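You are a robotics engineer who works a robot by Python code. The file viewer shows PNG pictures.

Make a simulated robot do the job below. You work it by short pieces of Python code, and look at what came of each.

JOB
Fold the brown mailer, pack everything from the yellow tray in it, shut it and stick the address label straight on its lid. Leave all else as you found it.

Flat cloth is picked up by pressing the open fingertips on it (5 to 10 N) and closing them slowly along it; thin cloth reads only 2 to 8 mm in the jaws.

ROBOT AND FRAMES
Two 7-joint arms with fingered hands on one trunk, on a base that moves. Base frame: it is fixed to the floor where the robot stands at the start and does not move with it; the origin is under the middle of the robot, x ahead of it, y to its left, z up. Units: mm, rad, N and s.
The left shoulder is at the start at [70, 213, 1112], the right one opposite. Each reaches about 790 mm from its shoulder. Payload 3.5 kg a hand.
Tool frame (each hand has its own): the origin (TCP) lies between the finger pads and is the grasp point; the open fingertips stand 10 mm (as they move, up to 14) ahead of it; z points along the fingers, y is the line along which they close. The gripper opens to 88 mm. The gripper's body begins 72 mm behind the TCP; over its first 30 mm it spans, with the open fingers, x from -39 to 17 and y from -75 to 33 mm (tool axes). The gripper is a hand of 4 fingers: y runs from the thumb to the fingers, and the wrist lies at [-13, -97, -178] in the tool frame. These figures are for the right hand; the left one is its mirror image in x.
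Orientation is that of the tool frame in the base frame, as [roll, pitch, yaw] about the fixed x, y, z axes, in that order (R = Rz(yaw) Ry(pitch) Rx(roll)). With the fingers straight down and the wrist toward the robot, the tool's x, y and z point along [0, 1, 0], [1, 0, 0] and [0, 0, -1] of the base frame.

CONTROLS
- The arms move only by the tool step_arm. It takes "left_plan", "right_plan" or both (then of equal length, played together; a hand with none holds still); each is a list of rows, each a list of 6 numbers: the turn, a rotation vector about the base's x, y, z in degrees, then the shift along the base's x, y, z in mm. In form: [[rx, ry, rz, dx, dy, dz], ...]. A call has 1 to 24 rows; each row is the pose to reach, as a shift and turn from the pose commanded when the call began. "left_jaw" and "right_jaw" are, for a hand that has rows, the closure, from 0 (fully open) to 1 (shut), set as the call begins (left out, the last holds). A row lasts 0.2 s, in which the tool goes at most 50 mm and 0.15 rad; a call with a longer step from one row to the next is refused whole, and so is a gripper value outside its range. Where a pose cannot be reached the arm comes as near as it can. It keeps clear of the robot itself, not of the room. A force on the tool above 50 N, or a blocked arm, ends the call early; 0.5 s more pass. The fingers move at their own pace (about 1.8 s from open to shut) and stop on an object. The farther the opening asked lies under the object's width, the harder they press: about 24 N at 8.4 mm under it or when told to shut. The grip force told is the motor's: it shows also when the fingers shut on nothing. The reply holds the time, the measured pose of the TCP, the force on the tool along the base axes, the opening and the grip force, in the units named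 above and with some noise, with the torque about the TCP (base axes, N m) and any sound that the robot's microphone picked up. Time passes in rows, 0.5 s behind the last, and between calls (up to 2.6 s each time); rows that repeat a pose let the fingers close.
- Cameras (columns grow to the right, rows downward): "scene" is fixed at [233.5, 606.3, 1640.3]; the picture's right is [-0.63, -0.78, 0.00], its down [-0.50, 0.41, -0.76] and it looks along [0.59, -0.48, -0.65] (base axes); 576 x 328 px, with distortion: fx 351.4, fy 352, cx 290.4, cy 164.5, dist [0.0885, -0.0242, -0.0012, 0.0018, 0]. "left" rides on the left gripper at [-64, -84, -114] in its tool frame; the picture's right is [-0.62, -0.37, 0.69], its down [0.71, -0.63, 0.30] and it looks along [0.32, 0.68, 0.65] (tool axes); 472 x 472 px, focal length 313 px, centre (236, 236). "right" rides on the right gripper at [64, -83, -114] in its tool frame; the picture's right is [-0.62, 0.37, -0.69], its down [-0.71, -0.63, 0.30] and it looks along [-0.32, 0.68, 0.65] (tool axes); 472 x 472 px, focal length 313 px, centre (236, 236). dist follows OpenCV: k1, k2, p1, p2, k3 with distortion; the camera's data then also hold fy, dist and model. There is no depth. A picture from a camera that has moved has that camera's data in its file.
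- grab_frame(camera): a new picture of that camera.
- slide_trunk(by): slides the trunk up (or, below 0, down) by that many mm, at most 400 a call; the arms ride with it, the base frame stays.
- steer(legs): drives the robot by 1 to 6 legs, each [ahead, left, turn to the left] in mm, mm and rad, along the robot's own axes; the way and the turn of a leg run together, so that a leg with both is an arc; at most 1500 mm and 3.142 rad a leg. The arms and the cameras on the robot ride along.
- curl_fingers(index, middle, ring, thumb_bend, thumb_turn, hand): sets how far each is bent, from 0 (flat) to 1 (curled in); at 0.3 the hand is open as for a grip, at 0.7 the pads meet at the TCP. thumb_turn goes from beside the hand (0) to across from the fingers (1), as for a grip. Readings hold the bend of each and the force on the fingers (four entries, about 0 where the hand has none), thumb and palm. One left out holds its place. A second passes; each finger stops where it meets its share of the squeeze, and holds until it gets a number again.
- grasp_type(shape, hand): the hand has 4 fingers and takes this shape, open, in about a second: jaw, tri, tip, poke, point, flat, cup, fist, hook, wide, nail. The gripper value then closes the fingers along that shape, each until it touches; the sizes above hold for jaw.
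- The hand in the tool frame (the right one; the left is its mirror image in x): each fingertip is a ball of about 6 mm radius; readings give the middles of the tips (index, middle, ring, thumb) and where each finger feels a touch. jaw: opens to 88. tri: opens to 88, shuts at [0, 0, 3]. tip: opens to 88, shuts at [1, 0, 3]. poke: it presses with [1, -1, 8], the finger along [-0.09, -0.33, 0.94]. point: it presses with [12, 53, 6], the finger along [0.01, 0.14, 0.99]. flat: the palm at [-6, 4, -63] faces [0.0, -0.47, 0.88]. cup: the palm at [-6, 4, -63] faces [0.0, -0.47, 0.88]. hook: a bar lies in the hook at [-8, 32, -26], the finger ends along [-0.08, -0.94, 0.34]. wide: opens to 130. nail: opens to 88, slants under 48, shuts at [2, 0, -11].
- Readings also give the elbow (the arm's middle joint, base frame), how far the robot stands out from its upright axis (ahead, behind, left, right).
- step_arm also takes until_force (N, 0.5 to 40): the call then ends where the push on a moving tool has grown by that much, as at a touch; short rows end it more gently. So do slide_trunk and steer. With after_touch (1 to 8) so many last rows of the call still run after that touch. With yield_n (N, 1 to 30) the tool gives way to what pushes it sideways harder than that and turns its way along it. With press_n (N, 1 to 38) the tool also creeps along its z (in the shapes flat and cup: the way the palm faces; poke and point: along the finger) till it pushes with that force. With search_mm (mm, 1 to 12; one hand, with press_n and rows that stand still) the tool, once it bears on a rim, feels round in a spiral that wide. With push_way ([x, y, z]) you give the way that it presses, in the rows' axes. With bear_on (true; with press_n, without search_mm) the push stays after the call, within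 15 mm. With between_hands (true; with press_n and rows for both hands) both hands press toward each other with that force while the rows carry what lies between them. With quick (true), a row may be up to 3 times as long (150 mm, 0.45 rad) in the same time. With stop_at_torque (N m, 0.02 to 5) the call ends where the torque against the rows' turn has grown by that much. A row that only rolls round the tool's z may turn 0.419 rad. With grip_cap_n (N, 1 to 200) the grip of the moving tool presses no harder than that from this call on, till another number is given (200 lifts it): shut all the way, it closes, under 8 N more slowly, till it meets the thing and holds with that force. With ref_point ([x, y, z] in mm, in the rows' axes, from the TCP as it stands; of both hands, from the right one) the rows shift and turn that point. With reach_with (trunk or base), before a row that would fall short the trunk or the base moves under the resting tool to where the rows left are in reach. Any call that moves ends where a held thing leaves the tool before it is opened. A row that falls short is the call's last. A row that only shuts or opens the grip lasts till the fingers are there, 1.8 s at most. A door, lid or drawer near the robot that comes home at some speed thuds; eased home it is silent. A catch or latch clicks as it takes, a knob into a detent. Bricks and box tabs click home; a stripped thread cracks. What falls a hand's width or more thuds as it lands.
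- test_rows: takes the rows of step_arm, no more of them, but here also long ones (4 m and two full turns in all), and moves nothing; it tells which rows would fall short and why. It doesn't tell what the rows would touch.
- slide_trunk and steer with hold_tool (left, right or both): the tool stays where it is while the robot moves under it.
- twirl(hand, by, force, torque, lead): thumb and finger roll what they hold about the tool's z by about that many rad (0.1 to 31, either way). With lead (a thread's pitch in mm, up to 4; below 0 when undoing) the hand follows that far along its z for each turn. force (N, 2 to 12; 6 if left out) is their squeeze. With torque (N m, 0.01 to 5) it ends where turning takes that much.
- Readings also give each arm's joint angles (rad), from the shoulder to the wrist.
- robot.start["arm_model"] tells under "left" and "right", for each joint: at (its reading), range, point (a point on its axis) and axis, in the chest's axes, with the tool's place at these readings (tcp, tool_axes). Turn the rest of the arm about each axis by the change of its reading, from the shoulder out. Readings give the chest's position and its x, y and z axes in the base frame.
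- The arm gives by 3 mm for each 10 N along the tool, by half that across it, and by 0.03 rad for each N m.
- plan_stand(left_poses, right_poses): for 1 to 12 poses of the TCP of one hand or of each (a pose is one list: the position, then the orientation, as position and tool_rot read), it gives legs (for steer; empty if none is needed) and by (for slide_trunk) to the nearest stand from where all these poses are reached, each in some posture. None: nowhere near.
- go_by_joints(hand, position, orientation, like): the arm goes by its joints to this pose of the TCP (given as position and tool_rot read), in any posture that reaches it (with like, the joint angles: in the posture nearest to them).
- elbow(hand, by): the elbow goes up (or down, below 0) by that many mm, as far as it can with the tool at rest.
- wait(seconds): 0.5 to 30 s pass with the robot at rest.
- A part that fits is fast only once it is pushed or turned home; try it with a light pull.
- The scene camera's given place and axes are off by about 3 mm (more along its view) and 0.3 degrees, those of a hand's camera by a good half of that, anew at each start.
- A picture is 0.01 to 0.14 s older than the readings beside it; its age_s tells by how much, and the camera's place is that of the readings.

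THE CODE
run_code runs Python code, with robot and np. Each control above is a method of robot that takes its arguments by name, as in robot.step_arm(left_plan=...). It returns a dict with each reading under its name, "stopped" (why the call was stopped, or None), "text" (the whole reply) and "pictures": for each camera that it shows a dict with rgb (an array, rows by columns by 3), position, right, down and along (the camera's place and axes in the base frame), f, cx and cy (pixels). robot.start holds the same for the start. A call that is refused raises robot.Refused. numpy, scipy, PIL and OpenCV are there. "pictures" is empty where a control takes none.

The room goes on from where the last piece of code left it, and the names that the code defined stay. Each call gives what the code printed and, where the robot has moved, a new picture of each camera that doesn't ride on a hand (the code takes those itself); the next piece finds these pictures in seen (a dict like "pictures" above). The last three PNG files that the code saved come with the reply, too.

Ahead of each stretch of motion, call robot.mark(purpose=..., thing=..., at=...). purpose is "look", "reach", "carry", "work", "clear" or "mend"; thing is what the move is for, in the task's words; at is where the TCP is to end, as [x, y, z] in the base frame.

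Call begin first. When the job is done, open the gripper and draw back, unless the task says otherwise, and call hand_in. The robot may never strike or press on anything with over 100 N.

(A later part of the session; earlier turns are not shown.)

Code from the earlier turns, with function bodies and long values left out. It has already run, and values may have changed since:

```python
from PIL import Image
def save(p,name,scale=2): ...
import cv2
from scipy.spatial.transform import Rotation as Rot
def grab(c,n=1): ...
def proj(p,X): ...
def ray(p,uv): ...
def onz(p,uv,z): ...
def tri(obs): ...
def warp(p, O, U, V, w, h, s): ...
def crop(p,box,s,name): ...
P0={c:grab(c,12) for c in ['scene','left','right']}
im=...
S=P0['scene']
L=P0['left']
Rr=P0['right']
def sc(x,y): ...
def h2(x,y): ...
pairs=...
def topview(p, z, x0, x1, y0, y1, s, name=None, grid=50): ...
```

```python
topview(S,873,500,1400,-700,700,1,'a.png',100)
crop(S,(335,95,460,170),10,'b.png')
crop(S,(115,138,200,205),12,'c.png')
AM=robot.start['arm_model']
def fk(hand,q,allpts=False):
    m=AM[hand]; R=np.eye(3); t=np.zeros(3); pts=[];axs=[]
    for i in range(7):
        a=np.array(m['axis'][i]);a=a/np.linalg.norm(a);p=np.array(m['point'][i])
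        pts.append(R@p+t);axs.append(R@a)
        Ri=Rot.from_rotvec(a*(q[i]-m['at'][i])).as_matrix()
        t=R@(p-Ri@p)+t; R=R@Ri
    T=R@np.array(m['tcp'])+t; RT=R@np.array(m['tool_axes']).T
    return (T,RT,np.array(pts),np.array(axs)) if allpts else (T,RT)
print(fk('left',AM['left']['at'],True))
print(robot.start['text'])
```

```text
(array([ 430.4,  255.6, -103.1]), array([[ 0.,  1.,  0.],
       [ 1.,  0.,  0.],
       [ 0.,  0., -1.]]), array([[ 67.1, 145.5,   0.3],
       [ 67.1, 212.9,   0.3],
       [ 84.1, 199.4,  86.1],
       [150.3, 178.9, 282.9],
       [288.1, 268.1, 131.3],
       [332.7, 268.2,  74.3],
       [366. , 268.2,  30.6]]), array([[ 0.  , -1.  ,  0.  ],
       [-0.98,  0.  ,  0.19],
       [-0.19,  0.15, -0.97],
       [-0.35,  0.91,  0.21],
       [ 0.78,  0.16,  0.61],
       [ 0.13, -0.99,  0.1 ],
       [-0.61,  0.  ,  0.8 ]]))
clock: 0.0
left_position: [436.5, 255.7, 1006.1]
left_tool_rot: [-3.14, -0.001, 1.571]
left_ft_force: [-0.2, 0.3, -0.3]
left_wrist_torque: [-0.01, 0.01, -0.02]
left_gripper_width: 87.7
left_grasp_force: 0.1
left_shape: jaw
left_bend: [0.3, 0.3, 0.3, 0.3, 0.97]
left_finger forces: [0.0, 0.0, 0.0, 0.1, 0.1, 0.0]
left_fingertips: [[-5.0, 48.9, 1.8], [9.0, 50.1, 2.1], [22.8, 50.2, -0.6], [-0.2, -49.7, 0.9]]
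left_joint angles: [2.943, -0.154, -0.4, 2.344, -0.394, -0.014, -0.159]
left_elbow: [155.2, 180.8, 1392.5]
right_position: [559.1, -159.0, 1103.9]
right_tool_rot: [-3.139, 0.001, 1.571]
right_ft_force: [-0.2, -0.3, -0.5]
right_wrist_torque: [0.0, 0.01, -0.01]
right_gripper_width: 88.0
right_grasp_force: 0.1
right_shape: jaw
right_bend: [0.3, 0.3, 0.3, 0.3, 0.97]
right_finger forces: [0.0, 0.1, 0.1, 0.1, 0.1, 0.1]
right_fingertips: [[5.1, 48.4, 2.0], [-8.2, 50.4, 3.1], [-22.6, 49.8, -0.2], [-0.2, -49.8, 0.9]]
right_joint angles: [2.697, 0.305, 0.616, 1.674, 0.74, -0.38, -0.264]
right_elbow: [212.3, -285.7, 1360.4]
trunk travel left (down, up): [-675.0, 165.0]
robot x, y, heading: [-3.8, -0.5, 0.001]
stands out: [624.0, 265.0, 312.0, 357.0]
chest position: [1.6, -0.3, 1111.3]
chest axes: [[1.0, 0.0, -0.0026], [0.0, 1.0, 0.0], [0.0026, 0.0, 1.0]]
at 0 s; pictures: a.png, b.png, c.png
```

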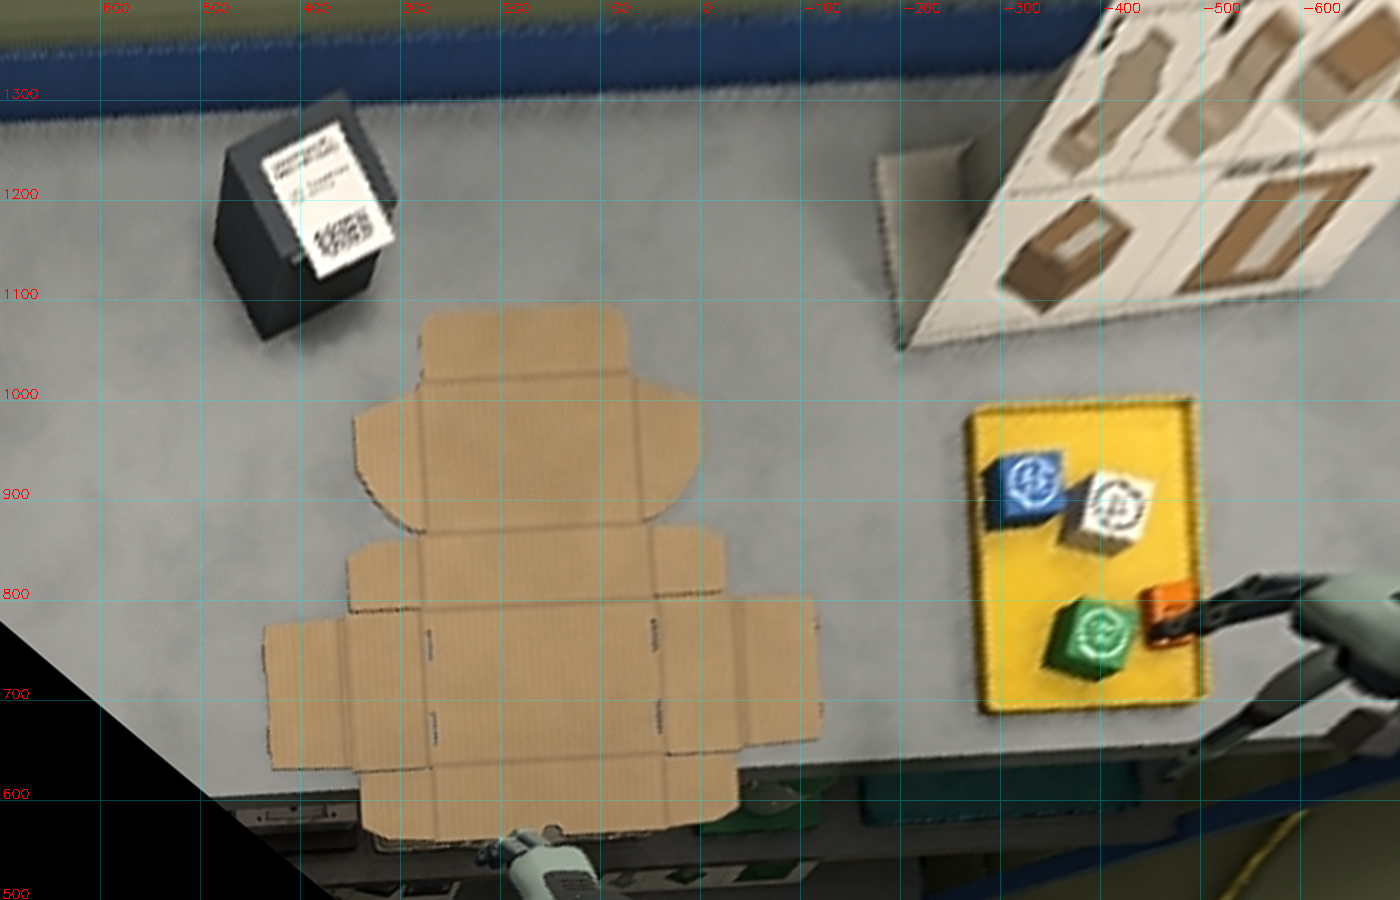

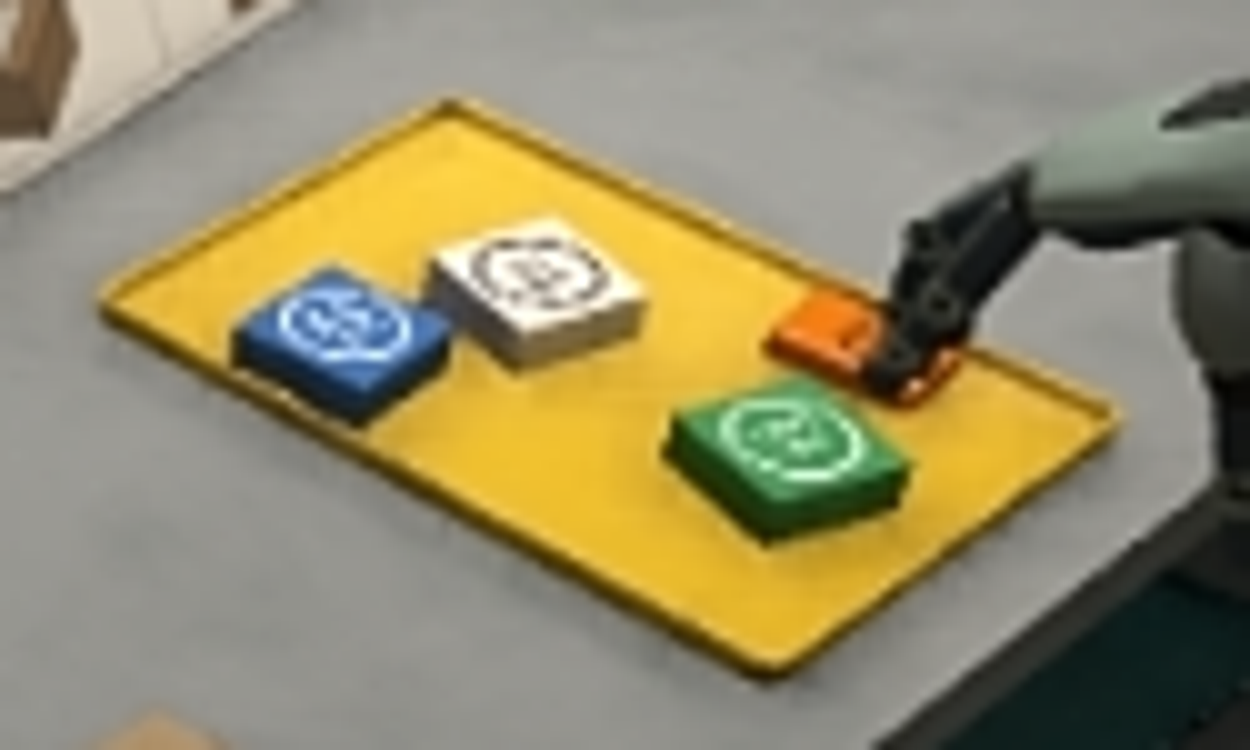

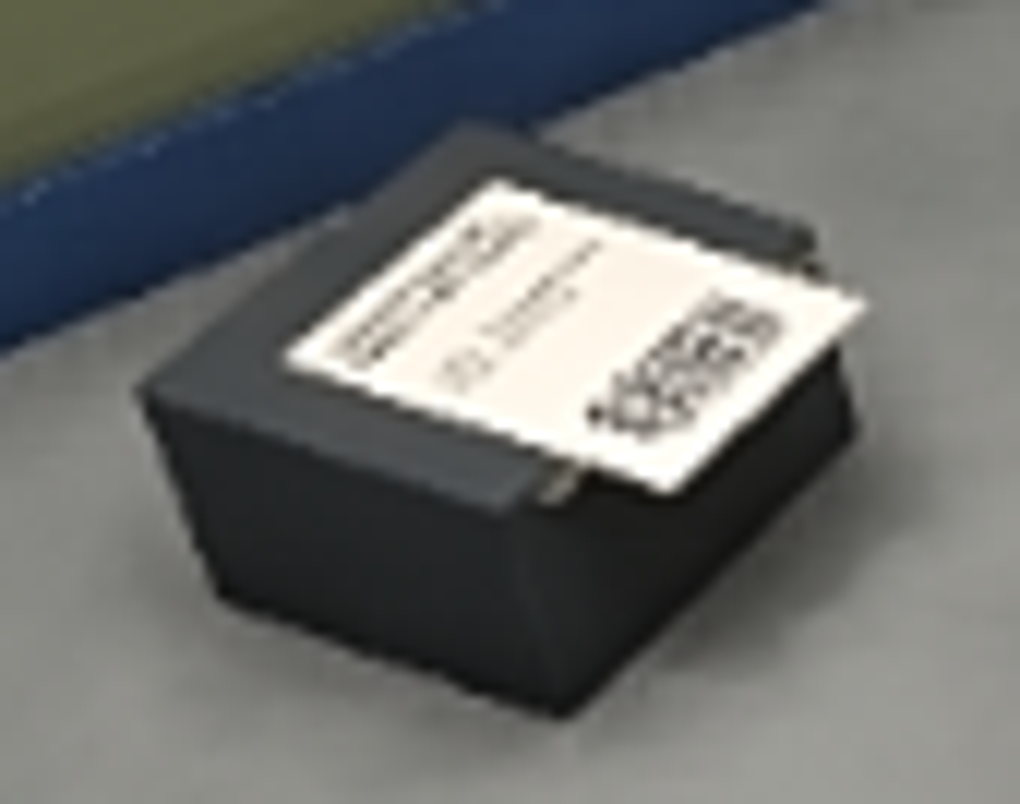

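```python
from scipy.optimize import least_squares
def tv(p,i,j): return proj(p,[1120-j/2,480-i/2,872])[0]
obs={'S':{'sL1':(419,729),'sL2':(430,896),'sR1':(870,708),'sR2':(880,873),'cFL':(425,973),'cBL':(402,655),'cBR':(868,631),'cFR':(893,948),'dL':(414,502),'dR':(843,481),'dcL':(266,272),'dcR':(968,238),'iBR':(1192,628),'iFR':(1200,916),'iBL':(89,690),'iFL':(104,977),'n':(663,1089),'wL':(433,1124)},
'L':{'sL1':(421,727),'sL2':(431,893),'sR2':(894,866),'sR1':(884,700),'cFL':(427,974),'cBL':(410,651),'cFR':(905,944),'dL':(416,495),'dcL':(268,262),'n':(674,1089),'wL':(437,1127)},
'R':{'sR1':(863,699),'cBR':(867,621),'dR':(842,466),'dcR':(964,216),'iBR':(1192,619),'iFR':(1210,914)}}
cams={'S':S,'L':L,'R':Rr}
uvobs={c:{k:tv(cams[c],*v) for k,v in o.items()} for c,o in obs.items()}
def corr(p,d):
    # d: rot (deg, camera axes), shift (camera axes)
    q=dict(p); M=np.array([p['right'],p['down'],p['along']]).T
    M2=M@Rot.from_rotvec(np.radians(d[:3])).as_matrix()
    q['right'],q['down'],q['along']=M2.T; q['position']=p['position']+M@d[3:]
    return q
def feats(g):
    su,sv,cu,cv,du,dv,dcu,dcv,iu,iv,nu,wu,wv=g
    return {'sL1':(su,sv),'sL2':(-su,sv),'sR1':(su,-sv),'sR2':(-su,-sv),'cFL':(-cu,cv),'cBL':(cu,cv),'cBR':(cu,-cv),'cFR':(-cu,-cv),'dL':(du,dv),'dR':(du,-dv),'dcL':(dcu,dcv),'dcR':(dcu,-dcv),'iBR':(iu,-iv),'iFR':(-iu,-iv),'iBL':(iu,iv),'iFL':(-iu,iv),'n':(nu,0),'wL':(wu,wv)}
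def res(x):
    cx,cy,cz,th=x[:4]; F=feats(x[4:17]); r=[]
    for n,c in enumerate('SLR'):
        d=x[17+6*n:23+6*n]; q=corr(cams[c],d)
        for k,uv in uvobs[c].items():
            u,v=F[k]; X=[cx+u*np.cos(th)-v*np.sin(th),cy+u*np.sin(th)+v*np.cos(th),cz]
            r+=list((proj(q,X)[0]-uv)/0.5)
        s=1 if c=='S' else 0.55
        r+=list(d/np.array([.2,.2,.2,2,2,4])/s)
    return np.array(r)
x0=np.r_[720,155,872,0.054,40,112,80,116,155,107,270,175,72,272,-145,-155,117,np.zeros(18)]
o=least_squares(res,x0,loss='soft_l1'); print(o.x[:4],np.degrees(o.x[3]));print(o.x[4:17]);print(o.x[17:].reshape(3,6)); print(np.sqrt(np.mean(o.fun**2)))
cov=np.linalg.inv(o.jac.T@o.jac); print(np.sqrt(np.diag(cov))[:17])
CC={'scene':o.x[17:23],'left':o.x[23:29],'right':o.x[29:35]}
bx=o.x[:4].copy()
def boxtop(p,bx,u0,u1,v0,v1,s,name=None,w=0,grid=20):
    cx,cy,cz,th=bx; U=np.array([np.cos(th),np.sin(th),0]);V=np.array([-np.sin(th),np.cos(th),0])
    im=warp(p,np.array([cx,cy,cz+w])+u1*U+v1*V,-V,-U,v1-v0,u1-u0,s).copy()
    ov=im.copy()
    for x in range(int(np.ceil(u0/grid)*grid),u1,grid):
        j=int((u1-x)*s); cv2.line(ov,(0,j),(im.shape[1],j),(0,255,255),1)
        for a in (im,ov): cv2.putText(a,str(x),(2,j-2),0,0.4,(255,0,0),1)
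    for y in range(int(np.ceil(v0/grid)*grid),v1,grid):
        i=int((v1-y)*s); cv2.line(ov,(i,0),(i,im.shape[0]),(0,255,255),1)
        for a in (im,ov): cv2.putText(a,str(y),(i+2,12),0,0.4,(255,0,0),1)
    im=cv2.addWeighted(im,0.85,ov,0.15,0)
    if name: Image.fromarray(im).save(name)
    return im
boxtop(corr(S,CC['scene']),bx,-170,400,-290,290,2.5,'a.png');boxtop(corr(L,CC['left']),bx,-170,200,-130,230,4,'b.png');boxtop(corr(Rr,CC['right']),bx,-120,400,-290,0,3,'c.png');
```

```text
[714.56 153.88 878.93   0.06] 3.2684976900871767
[  41.05  113.1    79.32  116.7   155.22  108.89  273.09  175.23   71.84  275.26 -143.15 -154.77  116.43]
[[ 0.16  0.17 -0.14  1.12 -0.34 -2.56]
 [ 0.02 -0.13  0.03 -1.44 -0.23  0.8 ]
 [-0.06 -0.02 -0.08 -0.54  0.77  1.53]]
0.5492223816164642
[2.46 1.33 2.58 0.   0.49 0.71 0.68 0.74 1.3  0.83 1.98 1.16 0.69 1.44 1.04 1.11 0.92]
at 0 s; pictures: a.png, b.png, c.png
```

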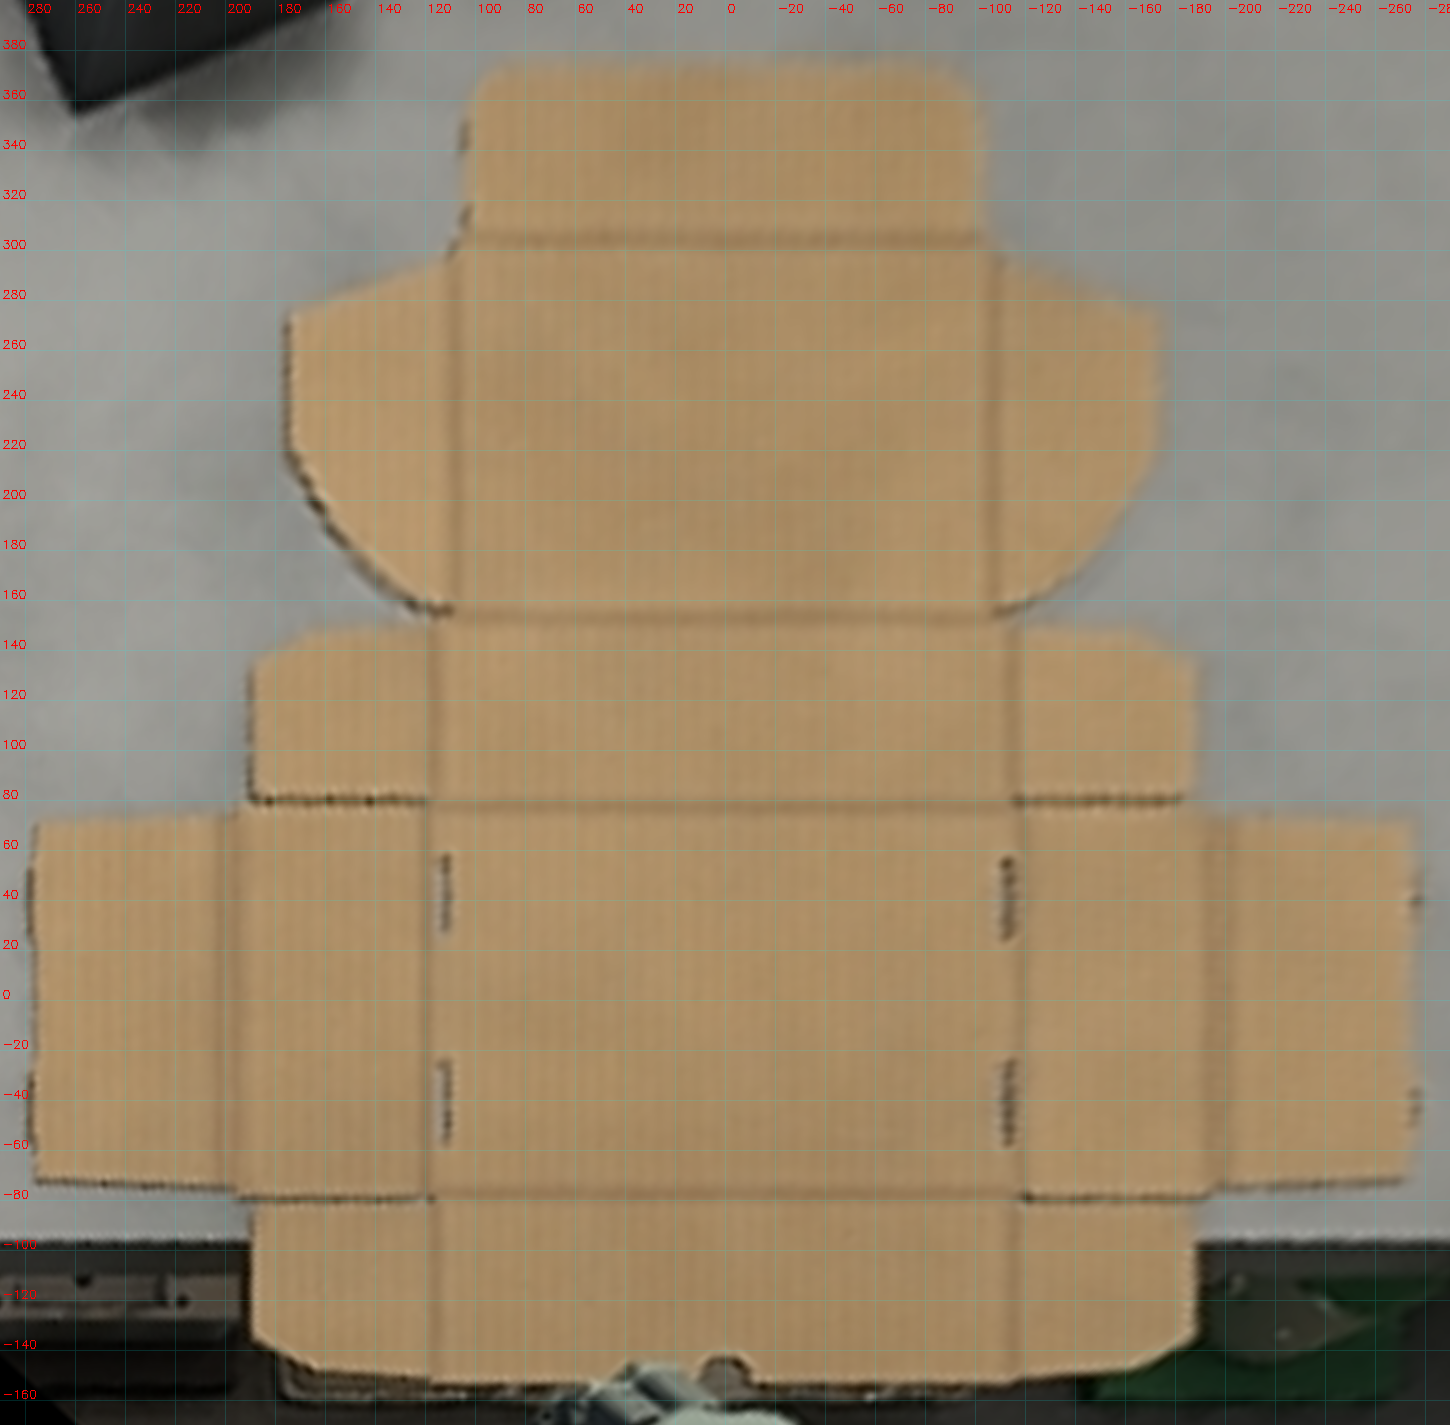

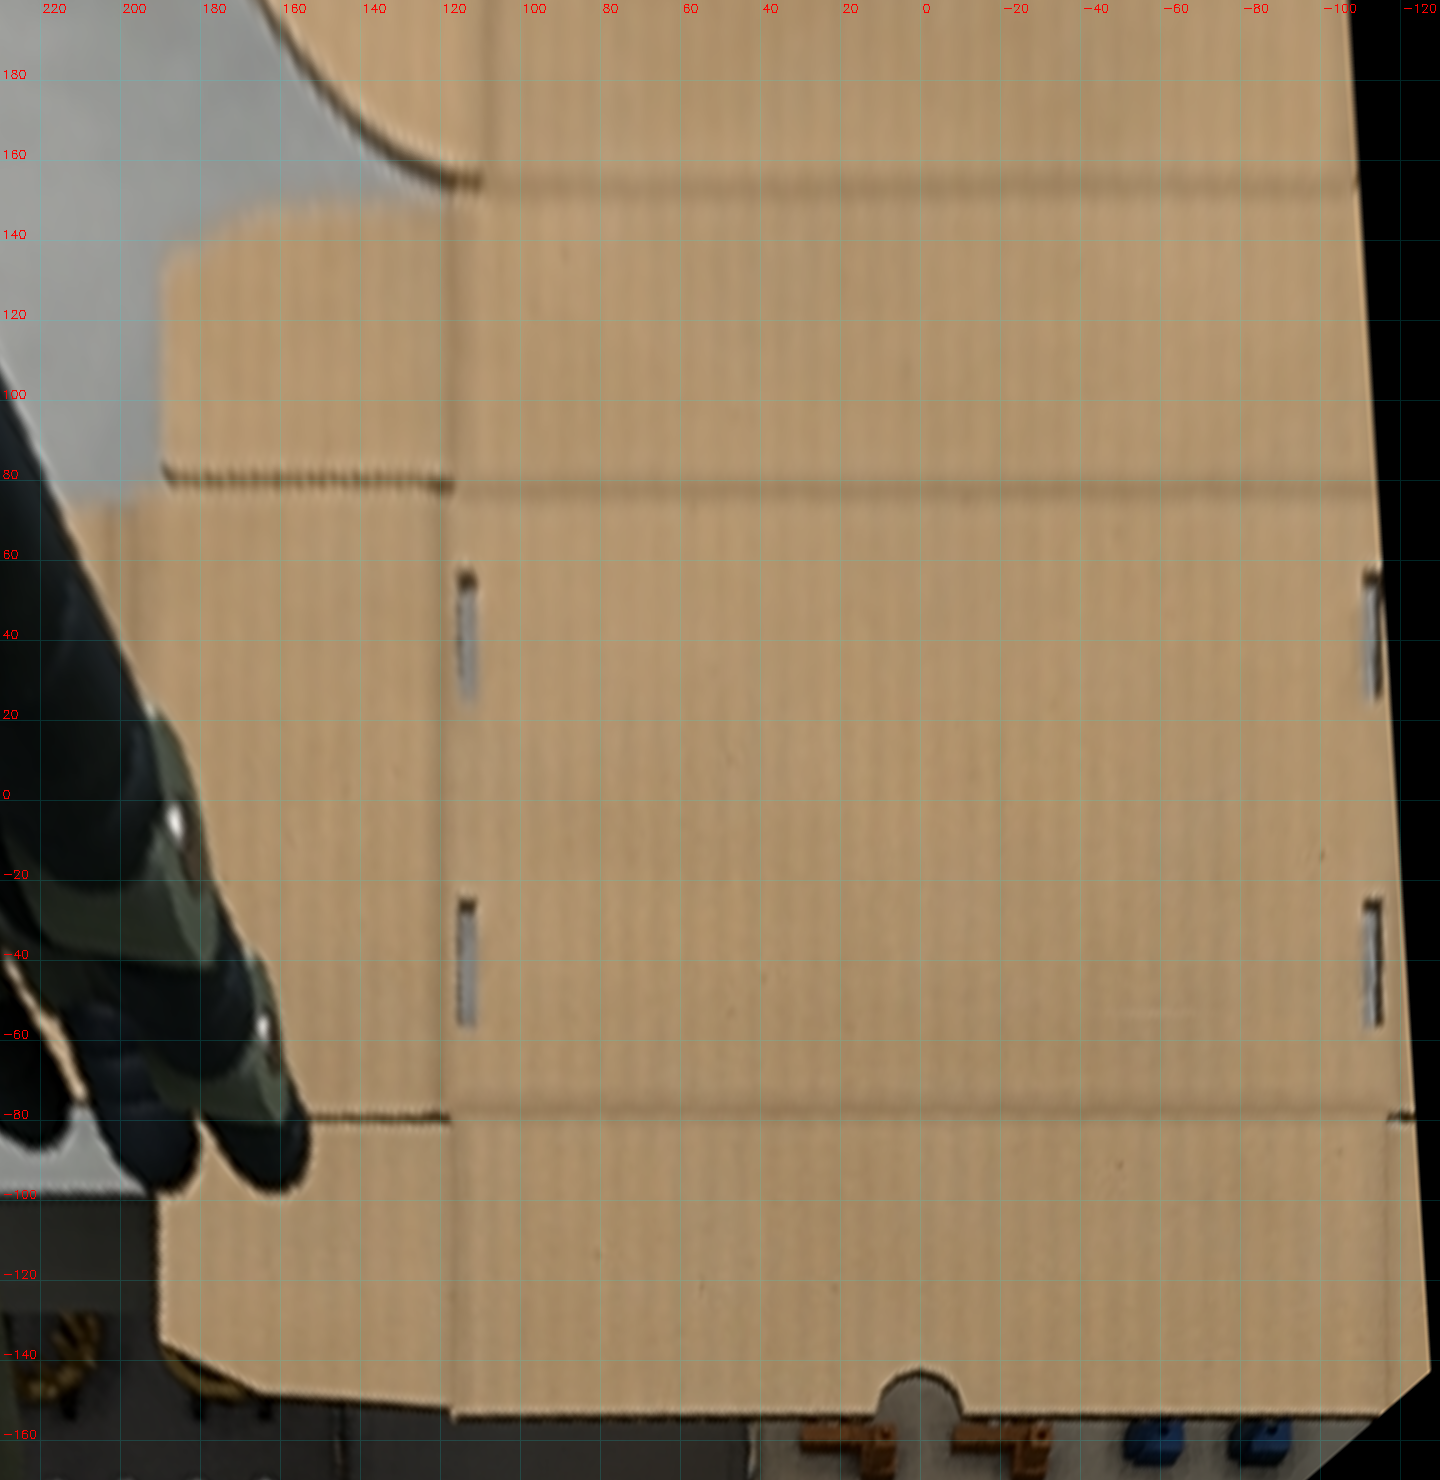

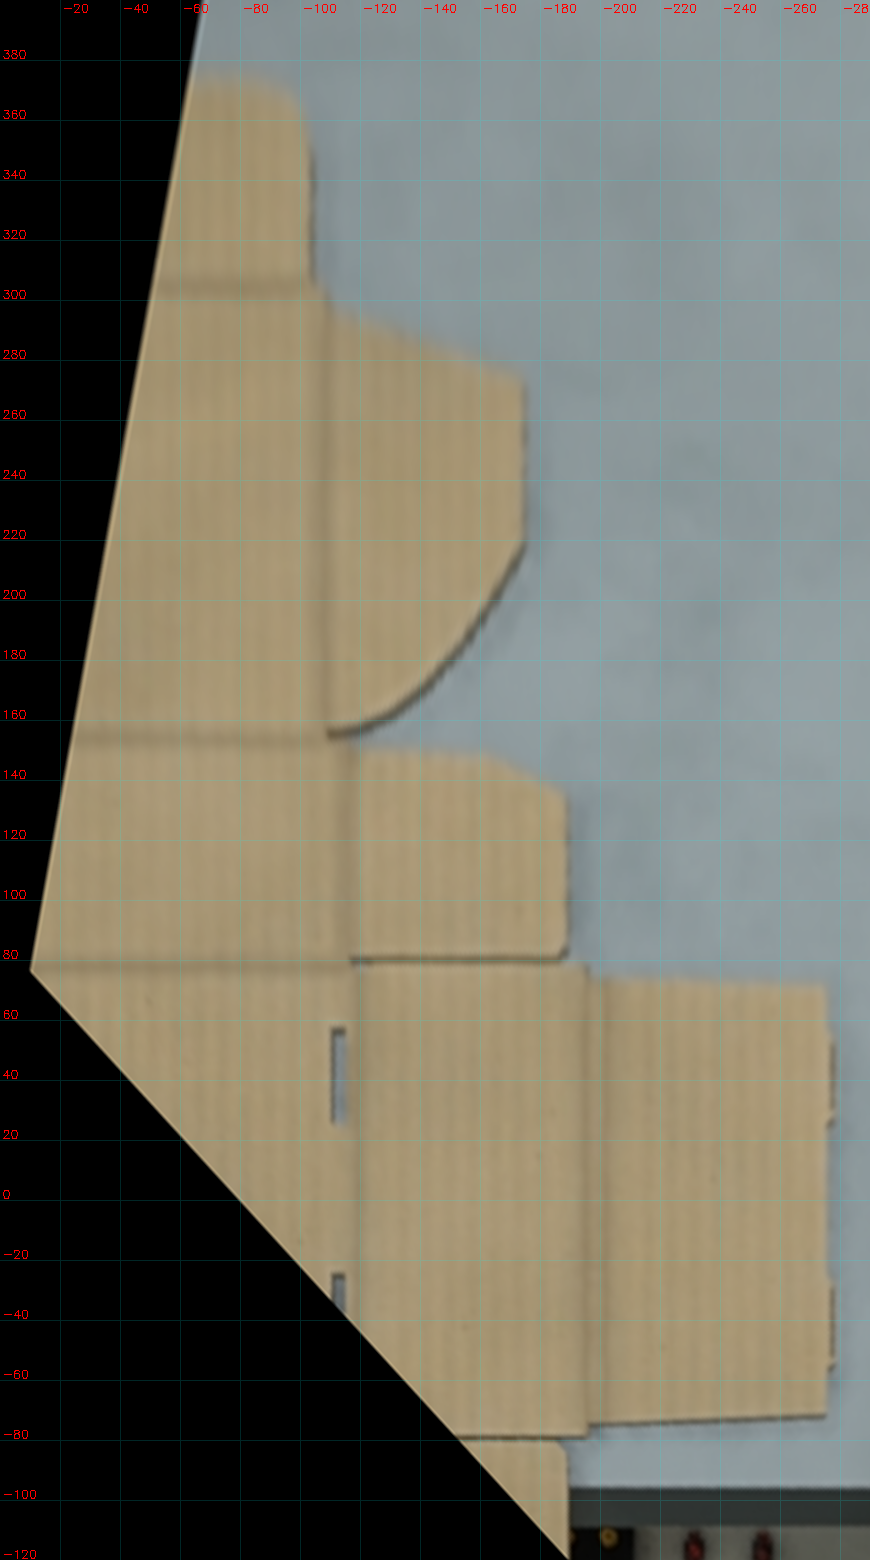

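```python
def RT(r,h): return Rot.from_euler('xyz',r[h+'_tool_rot']).as_matrix()
def PT(r,h): return np.array(r[h+'_position'])
r=robot.start
def profile(p,r,h,x,name,s=4):
    R=RT(r,h);T=PT(r,h)
    y1,z0=120,-230
    im=warp(p,T+R@np.array([x,y1,z0]),-R[:,1],R[:,2],280,270,s).copy()
    for y in range(-160,121,20):
        i=int((y1-y)*s); cv2.line(im,(i,0),(i,im.shape[0]),(0,160,160),1);cv2.putText(im,str(y),(i+2,12),0,0.45,(255,0,0),1)
    for z in range(-220,41,20):
        j=int((z-z0)*s); cv2.line(im,(0,j),(im.shape[1],j),(0,160,160),1);cv2.putText(im,str(z),(2,j-2),0,0.45,(255,0,0),1)
    for t in r[h+'_fingertips']:
        cv2.circle(im,(int((y1-t[1])*s),int((t[2]-z0)*s)),3,(255,0,0),-1)
    Image.fromarray(im).save(name)
Sg=dict(corr(S,CC['scene'])); Sg['rgb']=(255*(S['flt']/255)**0.6).astype(np.uint8)
profile(Sg,r,'right',3,'a.png')
Lg=dict(L); Lg['rgb']=(255*(L['flt']/255)**0.55).astype(np.uint8)
profile(Lg,r,'left',-3,'b.png')
save(Lg,'c.png',3)
```

```text
at 0 s; pictures: a.png, b.png, c.png
```

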